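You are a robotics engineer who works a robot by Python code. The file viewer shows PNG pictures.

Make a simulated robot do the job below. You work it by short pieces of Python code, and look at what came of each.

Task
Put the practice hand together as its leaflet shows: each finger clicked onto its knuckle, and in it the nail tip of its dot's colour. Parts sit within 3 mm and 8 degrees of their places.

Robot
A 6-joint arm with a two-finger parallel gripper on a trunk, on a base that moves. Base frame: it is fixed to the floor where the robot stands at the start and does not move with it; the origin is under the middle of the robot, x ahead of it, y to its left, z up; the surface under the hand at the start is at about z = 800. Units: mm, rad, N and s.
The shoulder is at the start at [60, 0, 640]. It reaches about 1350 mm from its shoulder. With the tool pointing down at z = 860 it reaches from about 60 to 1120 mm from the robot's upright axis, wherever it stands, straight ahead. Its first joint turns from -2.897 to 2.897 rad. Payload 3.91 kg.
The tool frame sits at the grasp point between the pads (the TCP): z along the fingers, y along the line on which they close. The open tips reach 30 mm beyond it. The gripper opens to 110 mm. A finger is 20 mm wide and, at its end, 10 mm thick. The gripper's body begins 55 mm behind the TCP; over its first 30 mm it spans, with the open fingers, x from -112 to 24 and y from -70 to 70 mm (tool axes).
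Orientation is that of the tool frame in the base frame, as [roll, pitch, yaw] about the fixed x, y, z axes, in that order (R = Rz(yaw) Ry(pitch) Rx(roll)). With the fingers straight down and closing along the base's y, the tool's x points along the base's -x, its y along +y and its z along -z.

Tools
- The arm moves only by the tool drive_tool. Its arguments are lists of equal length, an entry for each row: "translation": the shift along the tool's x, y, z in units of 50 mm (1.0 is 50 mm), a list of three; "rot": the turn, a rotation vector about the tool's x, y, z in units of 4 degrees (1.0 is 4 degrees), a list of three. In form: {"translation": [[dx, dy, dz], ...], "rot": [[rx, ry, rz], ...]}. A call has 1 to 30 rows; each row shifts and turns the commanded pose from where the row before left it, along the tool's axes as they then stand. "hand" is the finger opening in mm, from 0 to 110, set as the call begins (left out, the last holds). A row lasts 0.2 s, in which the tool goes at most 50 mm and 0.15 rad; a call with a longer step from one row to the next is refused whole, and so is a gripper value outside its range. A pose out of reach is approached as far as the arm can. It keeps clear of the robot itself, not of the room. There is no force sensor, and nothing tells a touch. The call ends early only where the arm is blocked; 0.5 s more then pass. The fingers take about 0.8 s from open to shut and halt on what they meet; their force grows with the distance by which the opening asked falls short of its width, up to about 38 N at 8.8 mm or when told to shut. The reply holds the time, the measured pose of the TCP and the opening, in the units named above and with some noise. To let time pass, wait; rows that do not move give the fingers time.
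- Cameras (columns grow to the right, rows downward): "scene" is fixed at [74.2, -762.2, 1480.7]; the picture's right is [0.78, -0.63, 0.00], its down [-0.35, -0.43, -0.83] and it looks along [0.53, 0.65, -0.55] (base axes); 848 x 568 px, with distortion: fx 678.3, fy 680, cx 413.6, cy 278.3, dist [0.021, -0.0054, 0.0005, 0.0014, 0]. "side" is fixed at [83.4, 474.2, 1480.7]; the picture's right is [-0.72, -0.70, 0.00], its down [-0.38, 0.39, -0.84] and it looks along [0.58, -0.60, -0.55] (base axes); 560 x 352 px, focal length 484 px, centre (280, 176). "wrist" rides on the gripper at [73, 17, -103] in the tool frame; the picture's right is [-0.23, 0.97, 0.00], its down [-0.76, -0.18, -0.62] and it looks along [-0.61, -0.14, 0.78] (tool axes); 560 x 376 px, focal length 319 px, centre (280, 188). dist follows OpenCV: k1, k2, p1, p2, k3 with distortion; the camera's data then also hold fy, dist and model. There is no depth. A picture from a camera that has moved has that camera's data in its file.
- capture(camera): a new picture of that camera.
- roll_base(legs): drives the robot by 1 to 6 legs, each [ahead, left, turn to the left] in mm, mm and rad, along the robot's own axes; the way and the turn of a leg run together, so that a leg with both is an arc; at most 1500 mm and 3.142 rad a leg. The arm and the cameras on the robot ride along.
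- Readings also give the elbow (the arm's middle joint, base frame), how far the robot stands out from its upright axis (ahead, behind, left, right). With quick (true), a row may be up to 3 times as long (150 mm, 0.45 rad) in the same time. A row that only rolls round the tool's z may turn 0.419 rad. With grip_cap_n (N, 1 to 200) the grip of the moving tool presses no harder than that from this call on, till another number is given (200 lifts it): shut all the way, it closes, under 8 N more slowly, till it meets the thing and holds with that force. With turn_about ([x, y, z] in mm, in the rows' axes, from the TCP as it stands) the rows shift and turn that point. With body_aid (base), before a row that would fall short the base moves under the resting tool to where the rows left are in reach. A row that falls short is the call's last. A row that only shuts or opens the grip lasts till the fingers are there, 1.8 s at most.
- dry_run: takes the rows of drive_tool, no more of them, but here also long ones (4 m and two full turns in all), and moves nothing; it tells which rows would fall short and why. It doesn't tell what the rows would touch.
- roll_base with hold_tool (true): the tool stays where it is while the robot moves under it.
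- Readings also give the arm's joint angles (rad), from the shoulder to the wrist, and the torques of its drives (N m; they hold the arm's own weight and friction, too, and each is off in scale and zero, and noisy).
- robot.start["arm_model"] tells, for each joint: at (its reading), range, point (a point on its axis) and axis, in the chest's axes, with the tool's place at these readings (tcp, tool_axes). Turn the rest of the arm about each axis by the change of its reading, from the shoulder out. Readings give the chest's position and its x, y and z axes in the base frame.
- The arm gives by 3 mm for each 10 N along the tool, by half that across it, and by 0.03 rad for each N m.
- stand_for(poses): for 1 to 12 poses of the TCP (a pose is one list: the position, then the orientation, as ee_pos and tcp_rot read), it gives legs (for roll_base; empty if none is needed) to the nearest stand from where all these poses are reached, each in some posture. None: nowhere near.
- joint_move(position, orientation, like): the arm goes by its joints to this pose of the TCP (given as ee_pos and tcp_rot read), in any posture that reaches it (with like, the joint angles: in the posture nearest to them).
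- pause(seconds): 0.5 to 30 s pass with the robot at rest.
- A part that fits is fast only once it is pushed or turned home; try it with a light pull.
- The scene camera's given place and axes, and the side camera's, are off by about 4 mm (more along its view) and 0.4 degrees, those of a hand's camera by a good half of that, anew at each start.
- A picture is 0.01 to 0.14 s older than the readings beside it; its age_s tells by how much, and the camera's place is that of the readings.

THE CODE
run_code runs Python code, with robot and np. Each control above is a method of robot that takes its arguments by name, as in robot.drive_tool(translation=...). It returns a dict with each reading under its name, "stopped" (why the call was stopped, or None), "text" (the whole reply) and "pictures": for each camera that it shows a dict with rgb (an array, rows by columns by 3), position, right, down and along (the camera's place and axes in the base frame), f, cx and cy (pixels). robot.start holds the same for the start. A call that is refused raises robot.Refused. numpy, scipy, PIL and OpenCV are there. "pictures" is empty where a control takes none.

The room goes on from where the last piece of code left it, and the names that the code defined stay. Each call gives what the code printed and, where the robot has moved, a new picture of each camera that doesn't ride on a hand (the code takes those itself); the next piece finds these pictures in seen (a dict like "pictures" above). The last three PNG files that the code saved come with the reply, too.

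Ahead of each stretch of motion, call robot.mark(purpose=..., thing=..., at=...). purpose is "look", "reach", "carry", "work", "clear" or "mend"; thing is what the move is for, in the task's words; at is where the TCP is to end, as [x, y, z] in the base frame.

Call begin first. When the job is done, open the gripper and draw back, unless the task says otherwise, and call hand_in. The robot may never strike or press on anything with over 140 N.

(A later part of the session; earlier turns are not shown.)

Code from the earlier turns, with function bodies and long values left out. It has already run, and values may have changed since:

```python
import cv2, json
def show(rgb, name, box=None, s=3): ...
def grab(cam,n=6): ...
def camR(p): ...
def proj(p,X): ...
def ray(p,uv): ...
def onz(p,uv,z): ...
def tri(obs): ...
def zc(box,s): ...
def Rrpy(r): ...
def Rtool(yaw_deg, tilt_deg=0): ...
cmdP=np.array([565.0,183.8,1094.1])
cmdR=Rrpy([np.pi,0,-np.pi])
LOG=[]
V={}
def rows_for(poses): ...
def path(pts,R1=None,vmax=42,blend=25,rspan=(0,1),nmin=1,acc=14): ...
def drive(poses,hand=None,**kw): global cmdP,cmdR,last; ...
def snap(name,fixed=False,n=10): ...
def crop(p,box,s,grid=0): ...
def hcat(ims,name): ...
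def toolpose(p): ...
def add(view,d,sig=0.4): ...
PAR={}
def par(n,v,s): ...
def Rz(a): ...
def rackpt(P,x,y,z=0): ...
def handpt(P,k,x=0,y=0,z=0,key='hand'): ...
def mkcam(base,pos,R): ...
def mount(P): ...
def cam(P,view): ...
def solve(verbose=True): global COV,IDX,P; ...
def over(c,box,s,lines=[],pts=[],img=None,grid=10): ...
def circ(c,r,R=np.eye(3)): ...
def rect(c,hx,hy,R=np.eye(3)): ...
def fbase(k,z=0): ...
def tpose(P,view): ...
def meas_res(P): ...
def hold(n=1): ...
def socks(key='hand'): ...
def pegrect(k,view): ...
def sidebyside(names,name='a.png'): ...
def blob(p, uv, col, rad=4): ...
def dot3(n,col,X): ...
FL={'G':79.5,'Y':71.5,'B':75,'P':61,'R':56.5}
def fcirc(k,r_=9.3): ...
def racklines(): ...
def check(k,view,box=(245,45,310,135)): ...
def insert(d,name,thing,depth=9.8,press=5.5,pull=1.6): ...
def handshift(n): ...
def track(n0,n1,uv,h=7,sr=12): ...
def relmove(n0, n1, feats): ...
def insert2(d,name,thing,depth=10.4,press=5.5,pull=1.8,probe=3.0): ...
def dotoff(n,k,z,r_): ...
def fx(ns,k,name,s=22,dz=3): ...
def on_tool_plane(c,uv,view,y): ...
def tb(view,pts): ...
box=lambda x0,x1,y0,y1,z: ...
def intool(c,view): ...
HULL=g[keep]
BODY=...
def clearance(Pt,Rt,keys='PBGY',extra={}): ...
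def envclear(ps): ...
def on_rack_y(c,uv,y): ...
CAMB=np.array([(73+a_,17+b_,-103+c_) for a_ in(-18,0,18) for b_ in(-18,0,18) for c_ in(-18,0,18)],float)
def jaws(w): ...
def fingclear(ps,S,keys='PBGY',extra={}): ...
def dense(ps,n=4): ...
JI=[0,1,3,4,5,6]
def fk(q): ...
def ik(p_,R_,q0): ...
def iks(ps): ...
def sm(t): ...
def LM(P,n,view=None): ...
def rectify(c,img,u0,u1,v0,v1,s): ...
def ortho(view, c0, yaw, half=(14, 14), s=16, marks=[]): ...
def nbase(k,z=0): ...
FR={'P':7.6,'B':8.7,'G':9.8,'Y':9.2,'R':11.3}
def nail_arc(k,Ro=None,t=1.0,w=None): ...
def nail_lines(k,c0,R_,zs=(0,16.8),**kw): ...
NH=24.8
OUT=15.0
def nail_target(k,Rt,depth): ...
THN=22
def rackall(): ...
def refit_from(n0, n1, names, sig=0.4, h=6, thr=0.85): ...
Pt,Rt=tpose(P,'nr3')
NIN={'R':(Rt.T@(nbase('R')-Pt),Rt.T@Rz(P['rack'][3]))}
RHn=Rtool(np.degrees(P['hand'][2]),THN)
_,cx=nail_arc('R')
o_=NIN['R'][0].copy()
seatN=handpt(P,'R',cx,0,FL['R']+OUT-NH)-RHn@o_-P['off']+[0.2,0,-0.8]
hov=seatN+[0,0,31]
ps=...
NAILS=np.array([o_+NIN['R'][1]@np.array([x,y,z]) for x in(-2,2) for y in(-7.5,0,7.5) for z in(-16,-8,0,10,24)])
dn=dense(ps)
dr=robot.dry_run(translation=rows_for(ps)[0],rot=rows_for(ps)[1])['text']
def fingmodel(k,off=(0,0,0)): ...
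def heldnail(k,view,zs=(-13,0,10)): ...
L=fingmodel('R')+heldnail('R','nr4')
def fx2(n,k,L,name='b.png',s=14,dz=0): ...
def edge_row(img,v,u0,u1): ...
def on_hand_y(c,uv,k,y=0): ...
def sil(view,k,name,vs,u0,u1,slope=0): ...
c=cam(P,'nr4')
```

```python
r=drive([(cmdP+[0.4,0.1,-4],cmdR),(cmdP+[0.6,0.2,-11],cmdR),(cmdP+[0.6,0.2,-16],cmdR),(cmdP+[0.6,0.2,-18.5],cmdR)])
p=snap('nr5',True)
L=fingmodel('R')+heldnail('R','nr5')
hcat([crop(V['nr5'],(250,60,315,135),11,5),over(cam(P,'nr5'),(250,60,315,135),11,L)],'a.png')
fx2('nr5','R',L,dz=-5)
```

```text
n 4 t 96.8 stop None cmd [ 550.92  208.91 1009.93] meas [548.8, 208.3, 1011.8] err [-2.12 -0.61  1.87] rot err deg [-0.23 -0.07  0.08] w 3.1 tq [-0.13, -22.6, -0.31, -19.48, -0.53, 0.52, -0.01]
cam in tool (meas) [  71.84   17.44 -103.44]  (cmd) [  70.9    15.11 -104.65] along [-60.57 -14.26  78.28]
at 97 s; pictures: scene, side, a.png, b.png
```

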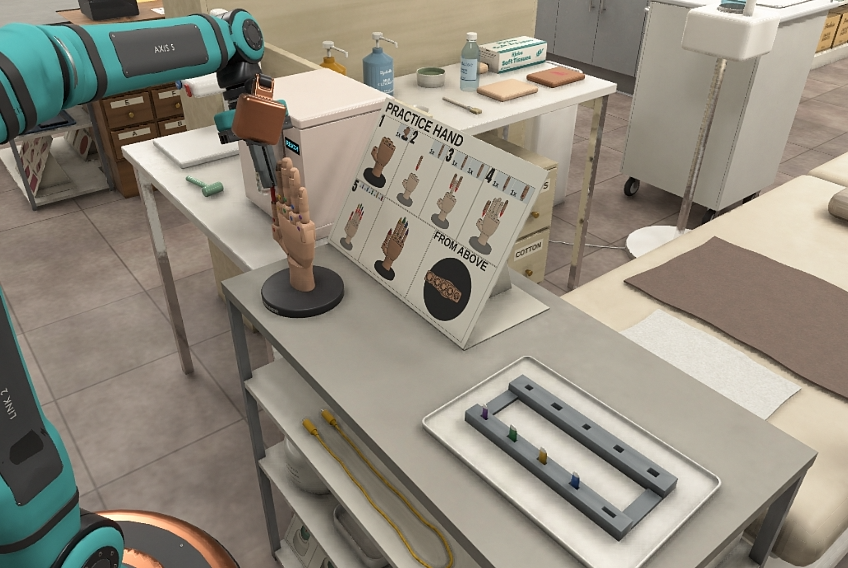

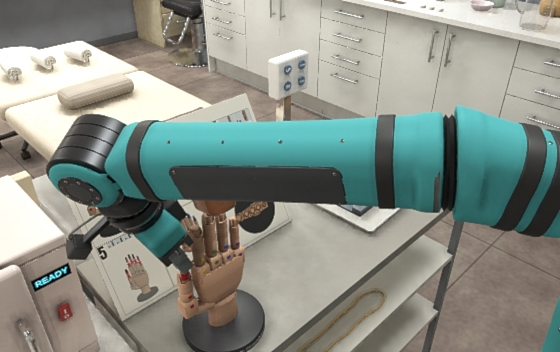

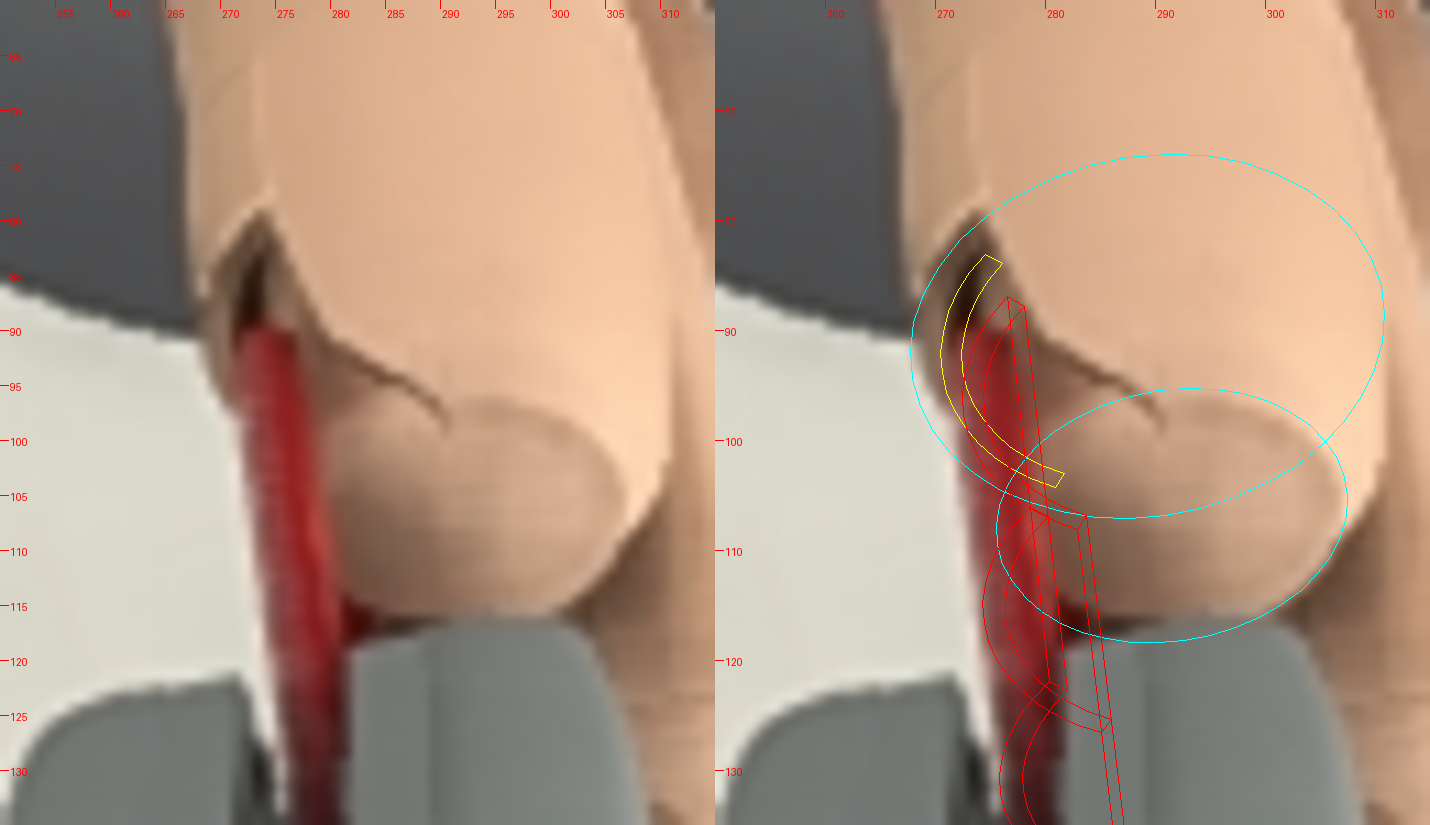

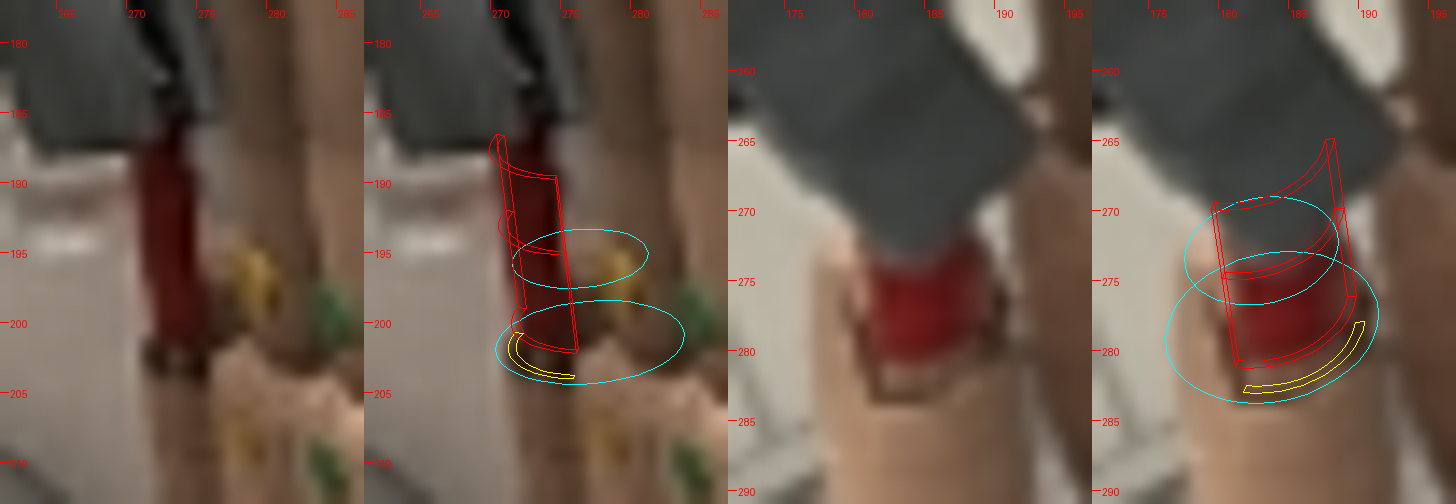

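```python
robot.mark(purpose='work',thing='push red nail tip into the thumb',at=seatN.round().tolist())
t0=np.array(last['joint torques'])
def force(): return round(((last['joint torques'][3]-t0[3])+(last['joint torques'][1]-t0[1]))/2/0.52,1)
r=drive([(cmdP+[0,0,-z],cmdR) for z in(2.5,5.5,8)]); print(force())
p=snap('nr6',True)
ns=['nr5','nr6']
if force()<4:
    r=drive([(cmdP+[0,0,-z],cmdR) for z in(2.5,4.5,6)]); print(force())
    p=snap('nr7',True); ns.append('nr7')
hcat([crop(V[n],(250,60,315,145),7,10) for n in ns],'a.png')
hcat([crop(V[n+'_d'],(170,255,200,295),14,5) for n in ns],'b.png')
```

```text
n 3 t 97.7 stop None cmd [ 550.92  208.91 1001.93] meas [549.1, 207.6, 1007.5] err [-1.82 -1.31  5.57] rot err deg [-0.3  -0.18  0.06] w 3.1 tq [-1.12, -16.84, -0.17, -14.07, 0.84, 0.02, -0.08]
10.7
cam in tool (meas) [  72.37   18.11 -103.63]  (cmd) [  69.5    16.01 -107.96] along [-60.68 -14.17  78.22]
at 98 s; pictures: scene, side, a.png, b.png
```

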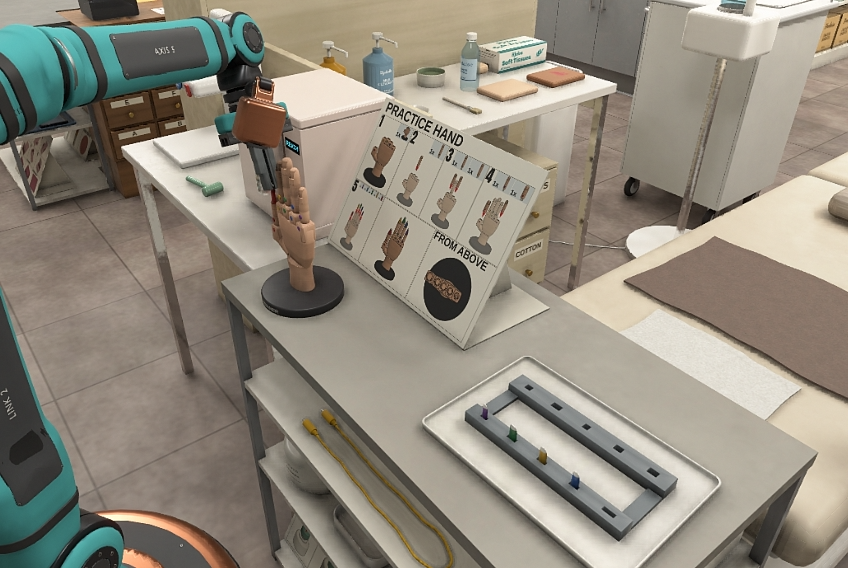

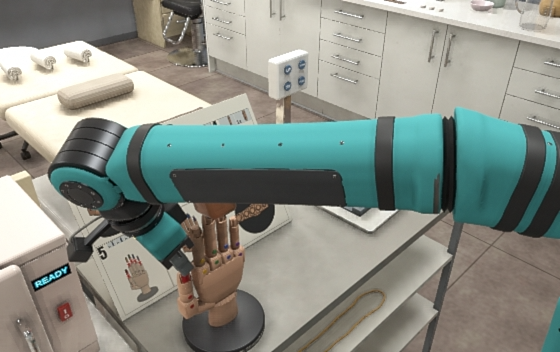

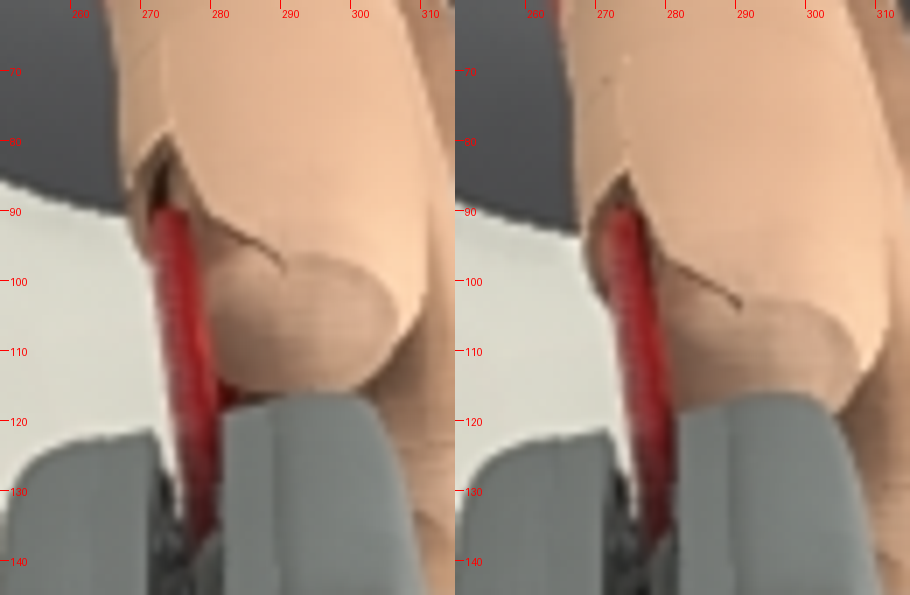

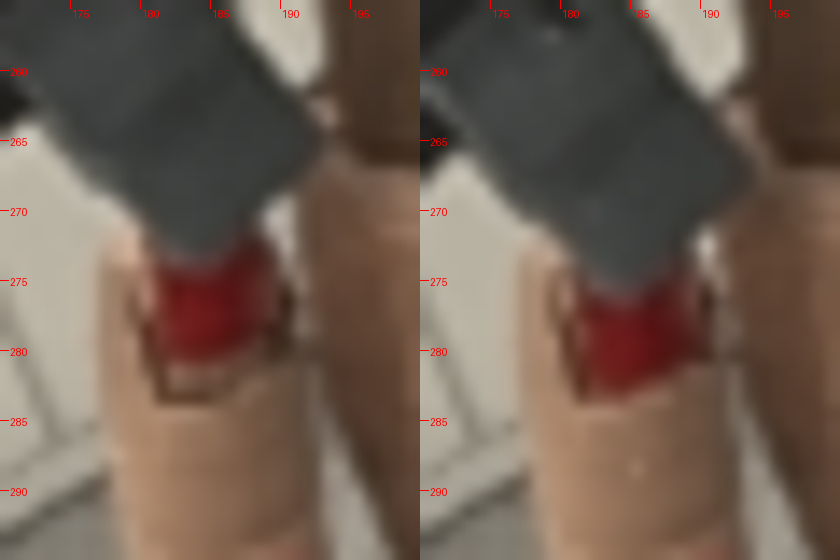

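```python
def sharp(p,box,s,gain=1.6):
    I=p['rgb'][box[1]:box[3],box[0]:box[2]].astype(np.float32); I=np.clip((I-I.mean())*gain+I.mean()+10,0,255).astype(np.uint8)
    q={'rgb':np.zeros_like(p['rgb'])}; q['rgb'][box[1]:box[3],box[0]:box[2]]=I; return crop(q,box,s,5)
V['nr6']['rgb']=grab('wrist',30)['rgb']
hcat([sharp(V['nr5'],(262,74,296,114),22,1.3),sharp(V['nr6'],(262,78,296,118),22,1.3)],'a.png')
hcat([crop(V[n+'_d'],(174,266,196,290),22,5) for n in('nr1','nr5','nr6')],'b.png')
hcat([crop(V[n+'_s'],(264,184,286,210),20,5) for n in('nr4','nr5','nr6')],'c.png')
print(track('nr5','nr6',(290.5,98.5)),track('nr5','nr6',(273.7,79)),track('nr5','nr6',(278,130),5,4))
```

```text
(array([290.83, 104.5 ]), 0.947) (array([273.87,  84.33]), 0.947) (array([278., 130.]), 0.998)
at 98 s; pictures: a.png, b.png, c.png
```

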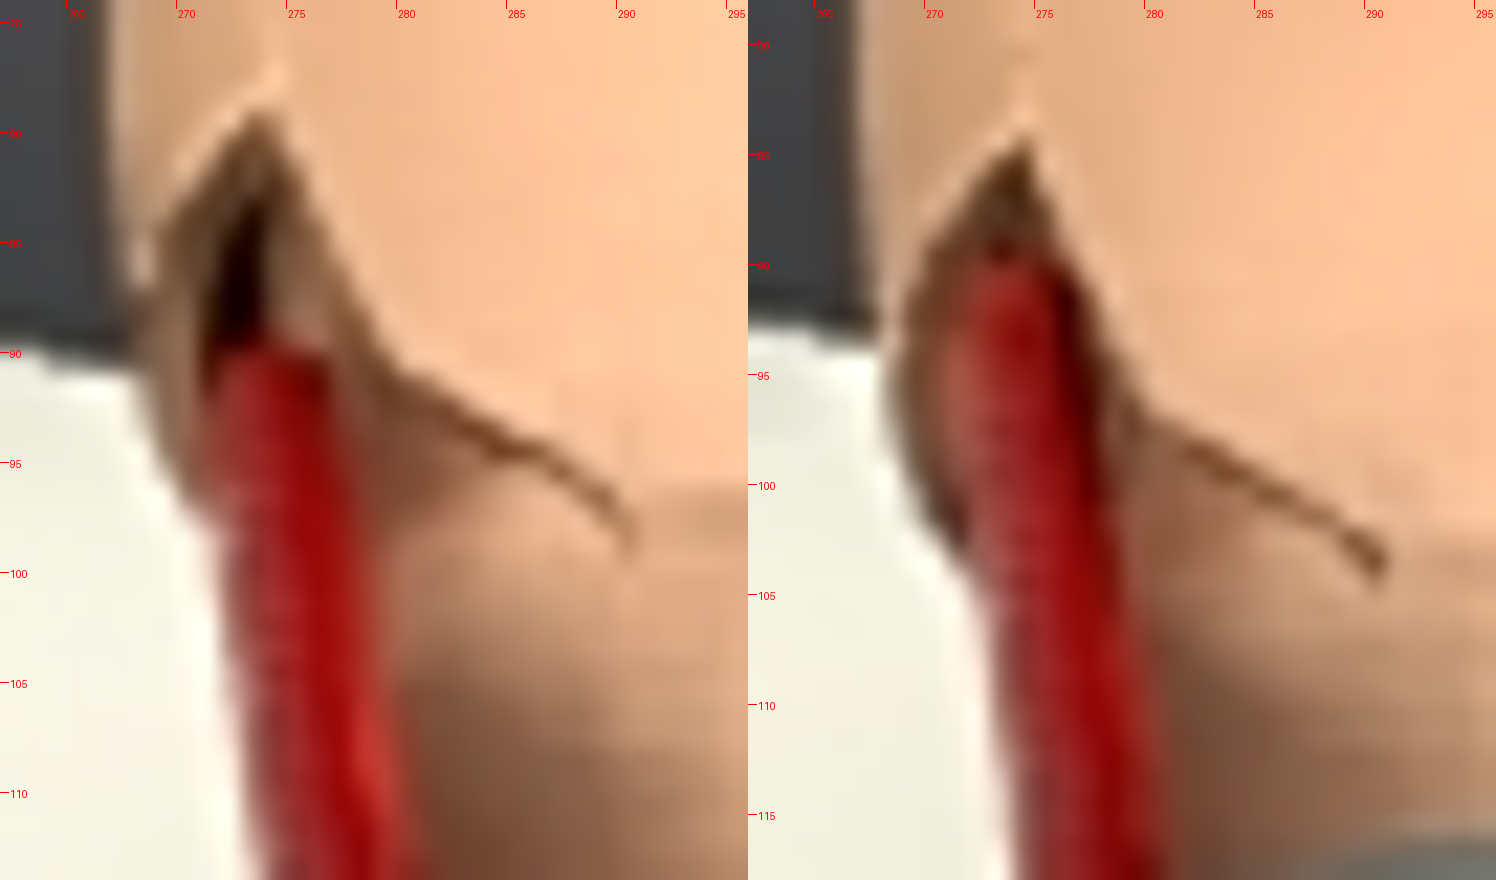

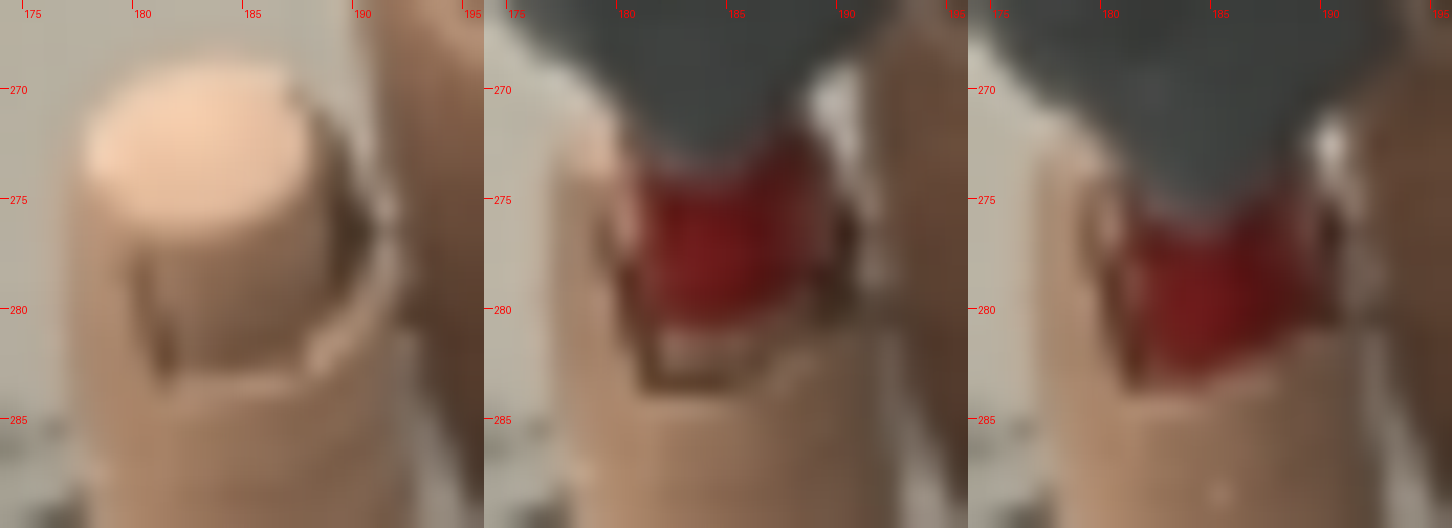

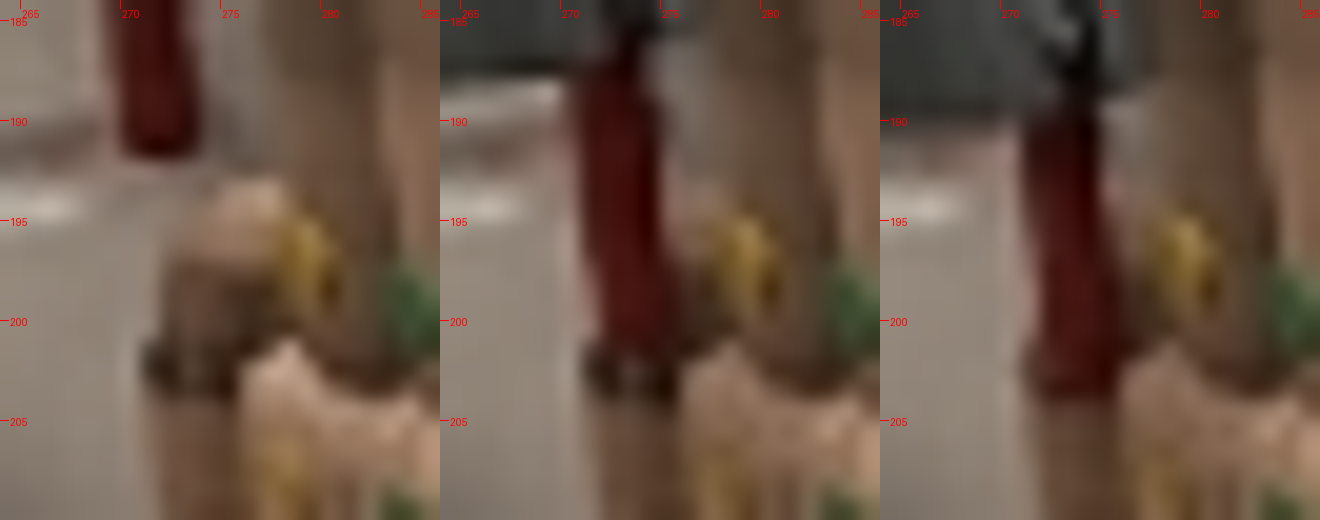

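```python
robot.mark(purpose='mend',thing='red nail tip resting on the lip',at=(cmdP+[0.6,0,4.5]).round().tolist())
r=drive([(cmdP+[0.1,0,2.5],cmdR),(cmdP+[0.6,0,4.6],cmdR)]); print(force())
p=snap('nr7',True,20)
hcat([sharp(V['nr6'],(262,78,296,118),22,1.3),sharp(V['nr7'],(262,78,296,118),22,1.3)],'a.png')
hcat([crop(V[n+'_d'],(174,266,196,290),22,5) for n in('nr6','nr7')],'b.png')
print(track('nr6','nr7',(290.8,104.5)),track('nr6','nr7',(273.9,84.3),4),track('nr6','nr7',(276,110),4,4))
```

```text
n 2 t 98.3 stop None cmd [ 551.52  208.91 1006.53] meas [549.2, 207.8, 1007.5] err [-2.32 -1.11  0.97] rot err deg [-0.29 -0.07  0.02] w 3.1 tq [-0.22, -21.33, -0.22, -19.29, -0.4, 0.17, 0.0]
1.4
cam in tool (meas) [  72.42   18.1  -103.58]  (cmd) [  71.44   15.7  -103.68] along [-60.75 -14.13  78.17]
(array([290.97, 104.5 ]), 0.989) (array([274.07,  84.47]), 0.985) (array([276., 110.]), 0.999)
at 98 s; pictures: scene, side, a.png, b.png
```

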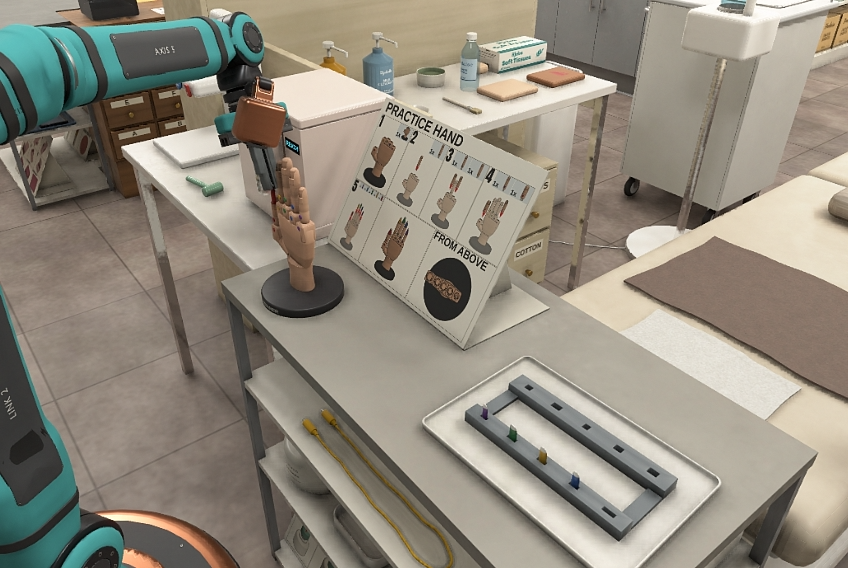

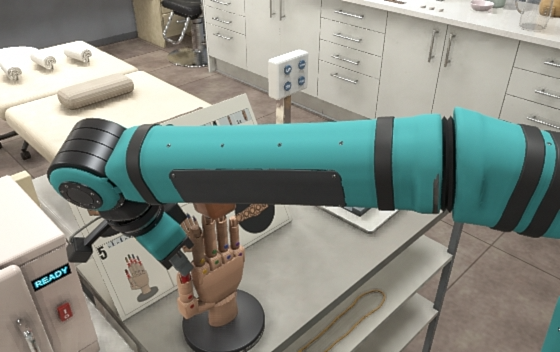

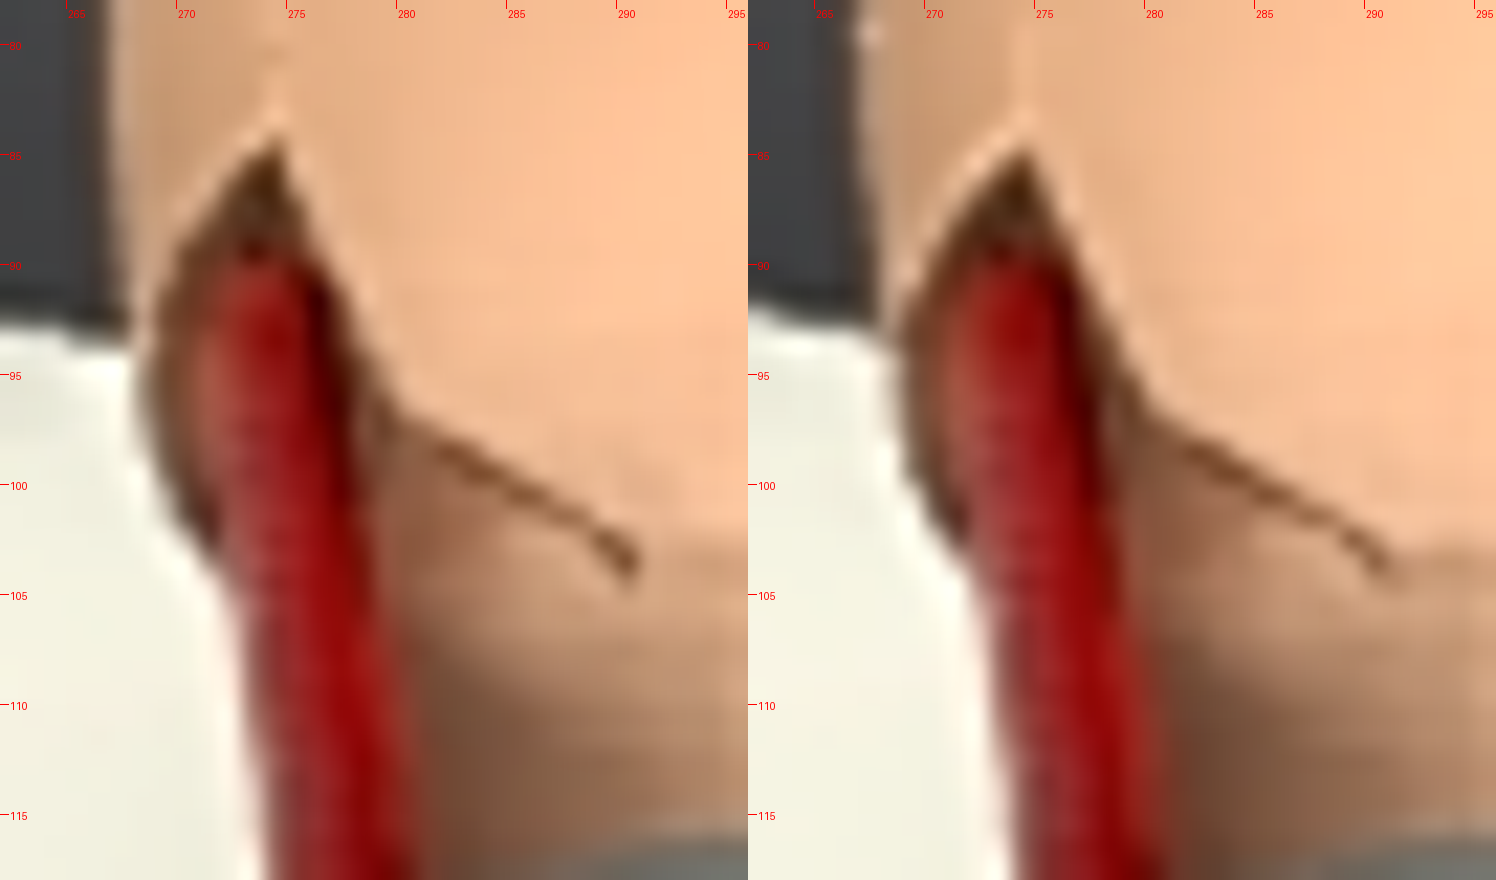

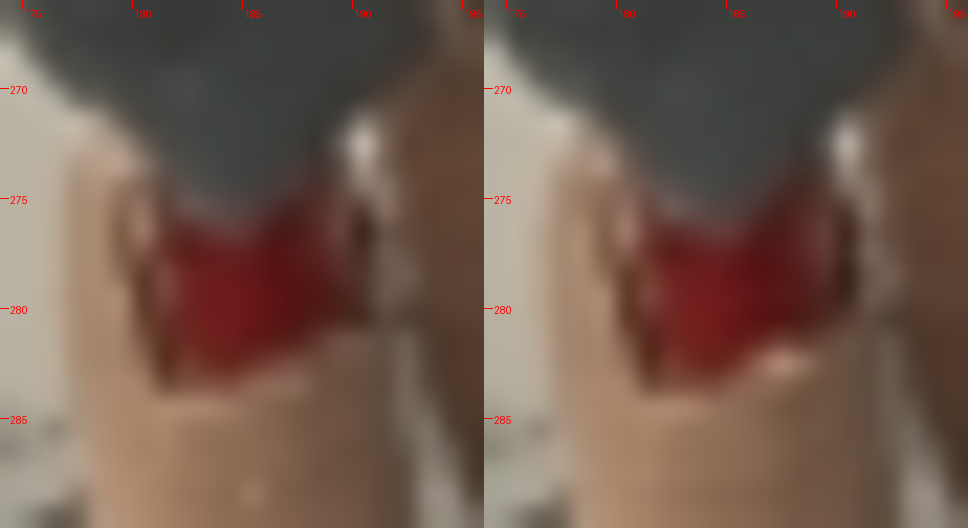

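```python
r=drive([(cmdP+[0.2,0,1.0],cmdR),(cmdP+[0.5,0,1.3],cmdR)]); print(force())
p=snap('nr8',True,20)
hcat([sharp(V['nr7'],(262,78,296,118),22,1.3),sharp(V['nr8'],(262,78,296,118),22,1.3)],'a.png')
hcat([crop(V[n+'_d'],(174,266,196,290),22,5) for n in('nr7','nr8')],'b.png')
print(track('nr6','nr8',(290.8,104.5)),track('nr6','nr8',(273.9,84.3),4),track('nr6','nr8',(276,110),4,4))
```

```text
n 2 t 98.9 stop None cmd [ 552.02  208.91 1007.83] meas [549.6, 209.1, 1008.7] err [-2.42  0.19  0.87] rot err deg [-0.28  0.15  0.04] w 3.1 tq [-0.19, -22.23, -0.3, -21.19, -0.49, -0.24, -0.08]
-1.3
cam in tool (meas) [  71.94   18.53 -102.16]  (cmd) [  72.22   16.19 -102.59] along [-60.64 -14.4   78.21]
(array([290.8, 103.5]), 0.976) (array([273.9,  83.3]), 0.986) (array([276.  , 111.33]), 0.997)
at 99 s; pictures: scene, side, a.png, b.png
```

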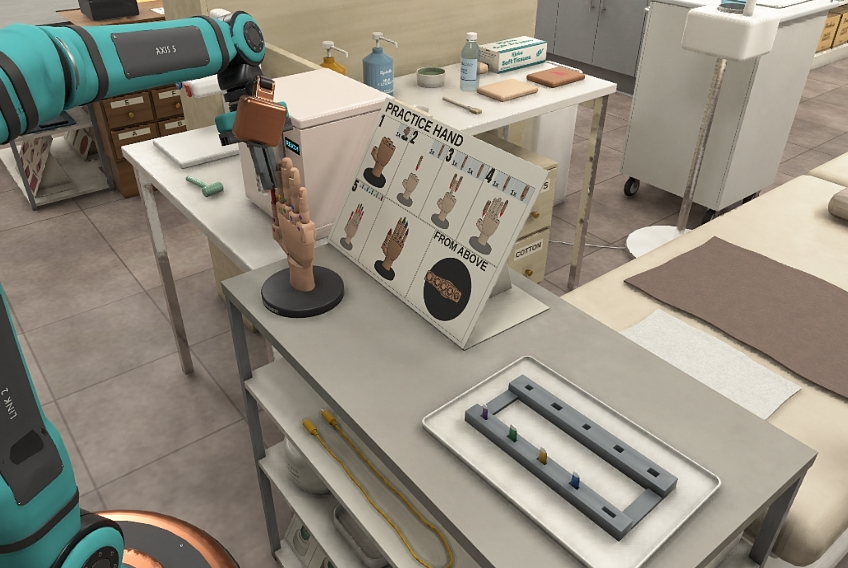

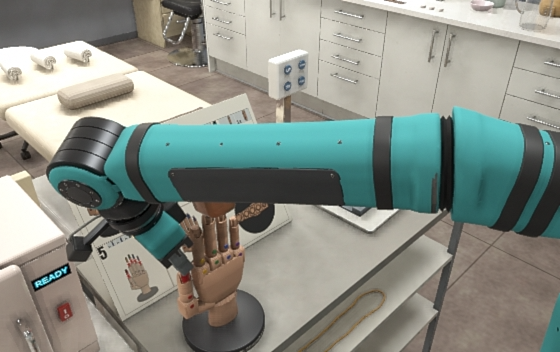

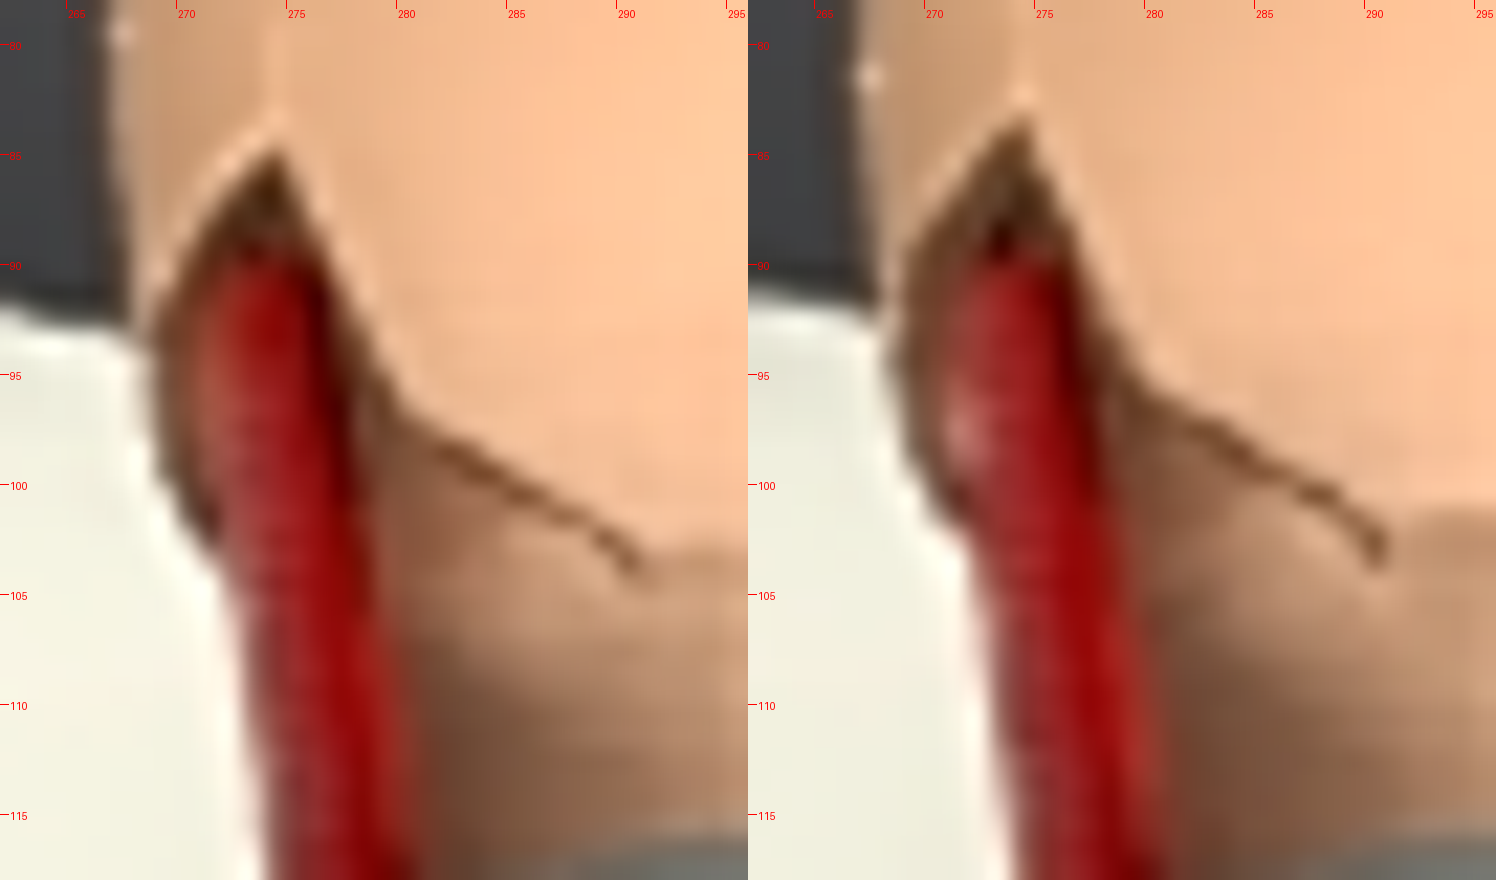

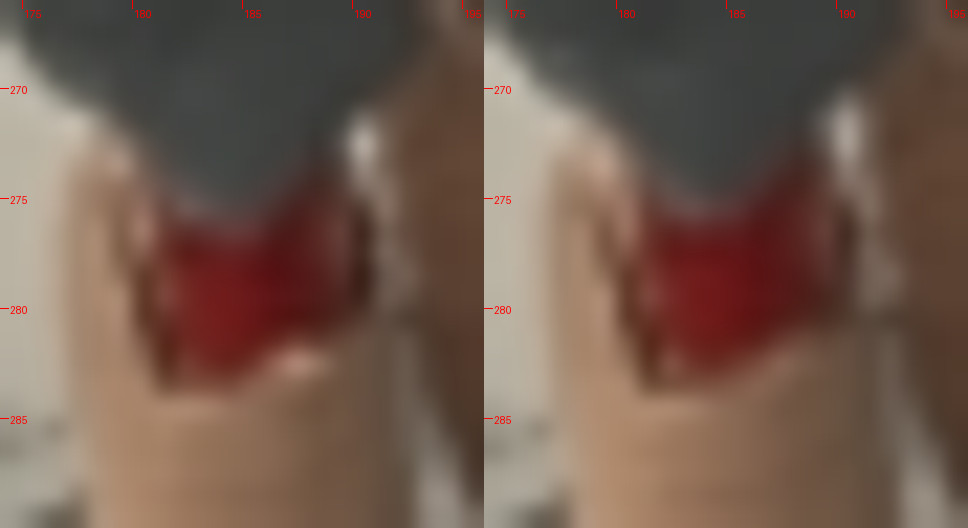

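```python
def ortho2(view,img,c0,yaw,half,s,marks=[]):
    keep=V[view]['rgb']; V[view]['rgb']=img
    im=ortho(view,c0,yaw,half,s,marks); V[view]['rgb']=keep; return im
# lip-level landmarks of the thumb, from the free view nr4
par('v_nr4',np.zeros(6),[0.7]*3+[0.0007]*3); par('v_nr5',np.zeros(6),[0.7]*3+[0.0007]*3); par('v_nr6',[0,0,3.7,0,0,0],[0.8]*3+[0.0007]*3)
par('lpR',handpt(P,'R',-6.3,8.8,42.3),[1,1,.4]); par('k1R',handpt(P,'R',0.3,6,55.2),[1,1,.7])
add('nr4',dict(lpR=(272.6,56.3),k1R=(288.6,75.0)),0.3); add('nr5',dict(lpR=(273.7,79.0),k1R=(290.5,98.8)),0.3); add('nr6',dict(lpR=(274.0,84.3),k1R=(290.8,104.8)),0.3)
PAR['v_nr6'][2][2]=1.0
solve(False); print([P['v_'+n][:3] for n in('nr4','nr5','nr6')],Rz(-P['hand'][2])@(P['lpR']-handpt(P,'R')),Rz(-P['hand'][2])@(P['k1R']-handpt(P,'R')))
c0=handpt(P,'R',0,0,42.3); hy_=P['hand'][2]
cm=lambda r_,x=0,y=0:[(x+r_*np.cos(a),y+r_*np.sin(a)) for a in np.linspace(np.radians(110),np.radians(250),30)]
M=[cm(11),cm(9.4),cm(7.6)]
hcat([ortho('nr4',c0,hy_,(13,13),20,M),ortho('nr6',c0,hy_,(13,13),20,M),ortho2('nr6',V['nr4']['rgb'],c0,hy_,(13,13),20,M)],'a.png')
hcat([ortho('p1',fbase('R',42.3),P['rack'][3],(13,13),26,[cm(11,-.3),cm(9.4,-.3),cm(7.6,-.3)]),ortho('b1',fbase('R',42.3),P['rack'][3],(13,13),26,[cm(11,-.3),cm(9.4,-.3),cm(7.6,-.3)])],'b.png')
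```

```text
[array([-0.25, -0.03, -0.76]), array([-0.12, -0.51,  0.53]), array([-0.1 , -0.7 ,  4.41])] [-6.12  9.35 42.25] [ 0.5   6.12 54.91]
at 99 s; pictures: a.png, b.png
```

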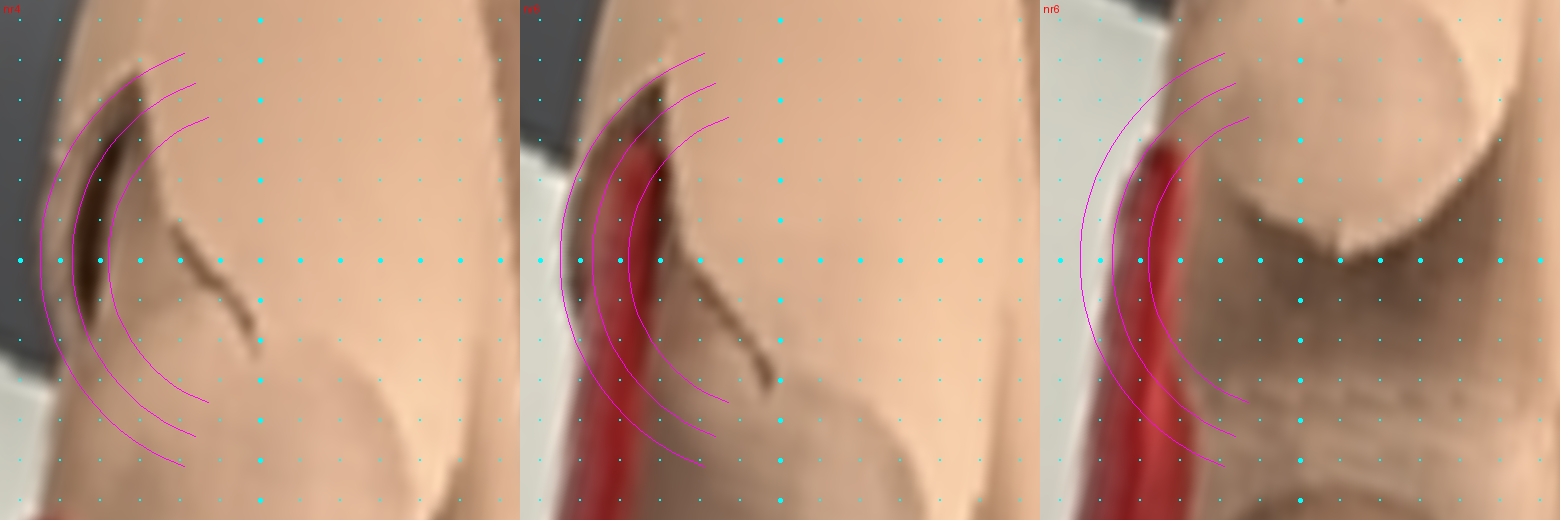

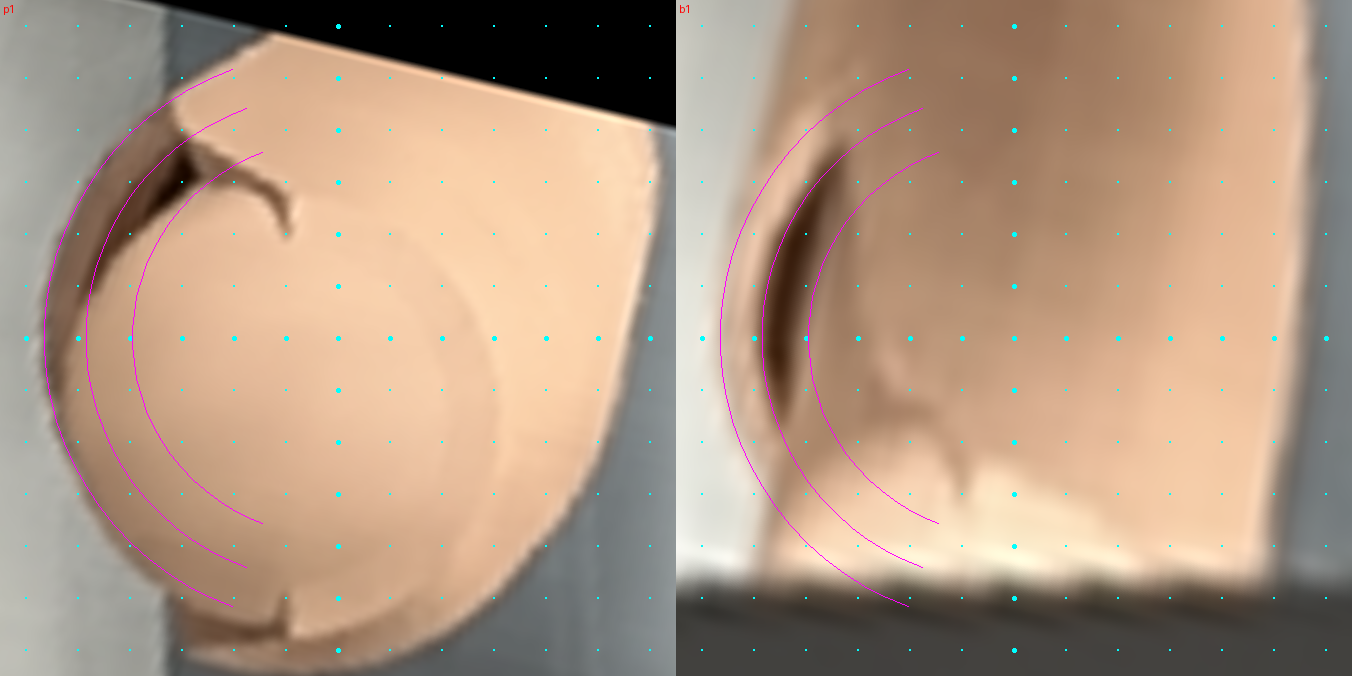

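```python
def jac(q,off_tool):
    f=lambda q:(lambda pr:pr[0]+pr[1]@off_tool)(fk(q)); J=[]
    for j in JI:
        dq=np.zeros(7); dq[j]=1e-4; J.append((f(np.array(q)+dq)-f(np.array(q)-dq))/2e-4/1000)
    return np.array(J)
def wrench(tq,tq0,off_tool,q=None):
    J=jac(last['joint angles'] if q is None else q,off_tool); s=np.array([.4,.45,.35,.09,.09,.05]); dt=(np.array(tq)-np.array(tq0))[JI]
    F=np.linalg.lstsq(-J/s[:,None],dt/s,rcond=None)[0]; return F,(dt+J@F)/s,np.sqrt(np.diag(np.linalg.inv((J/s[:,None]).T@(J/s[:,None]))))
ob=NIN['R'][0]+NIN['R'][1]@[0,0,-13]
base=np.mean([LOG[-5]['r']['joint torques'],LOG[-4]['r']['joint torques']],0); print(base)
for l in LOG[-5:]: print(l['cmdP'],*wrench(l['r']['joint torques'],base,ob))
```

```text
[  0.1  -22.73  -0.37 -19.45  -0.56   0.47  -0.06]
[ 550.32  208.71 1028.43] [-0.19  0.11  0.01] [ 0.35 -0.39  0.15  0.14 -0.22 -0.94] [0.33 0.36 0.52]
[ 550.92  208.91 1009.93] [ 0.19 -0.11 -0.01] [-0.35  0.39 -0.15 -0.14  0.22  0.94] [0.33 0.36 0.52]
[ 550.92  208.91 1001.93] [ 1.41 -1.92 10.94] [-0.02  0.67 -0.42 -0.02  0.27 -0.25] [0.33 0.36 0.52]
[ 551.52  208.91 1006.53] [-0.76 -0.84  1.29] [-0.15  0.88 -0.52 -0.04  0.43  0.96] [0.33 0.36 0.52]
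[ 552.02  208.91 1007.83] [-2.34 -2.19 -1.37] [ 0.8   0.5  -0.54  0.34  0.16 -0.93] [0.33 0.36 0.52]
at 99 s; pictures: none, as the robot has not moved
```

```python
b0=cmdP+[-0.4,-0.9,0]
r=drive([(b0,cmdR),(b0+[0,0,-1.5],cmdR),(b0+[0,0,-3.2],cmdR)]); print(*wrench(last['joint torques'],base,ob))
p=snap('nr9',True,20)
hcat([sharp(V['nr8'],(262,78,296,118),22,1.3),sharp(V['nr9'],(262,78,296,118),22,1.3)],'a.png')
hcat([crop(V[n+'_d'],(174,266,196,290),22,5) for n in('nr6','nr9')],'b.png')
print(track('nr6','nr9',(290.8,104.5)),track('nr6','nr9',(273.9,84.3),4))
```

```text
n 3 t 99.8 stop None cmd [ 551.62  208.01 1004.63] meas [549.6, 206.8, 1007.7] err [-2.02 -1.21  3.07] rot err deg [-0.23  0.1   0.07] w 3.1 tq [0.26, -21.65, -0.12, -19.3, -0.67, -0.07, -0.01]
[-1.94 -0.34  1.19] [-0.14 -0.26  0.2  -0.04 -0.08  0.54] [0.33 0.36 0.52]
cam in tool (meas) [  73.99   17.34 -102.43]  (cmd) [  72.07   15.36 -104.47] along [-60.69 -14.23  78.2 ]
(array([289.97, 104.83]), 0.966) (array([273.23,  84.97]), 0.982)
at 100 s; pictures: scene, side, a.png, b.png
```

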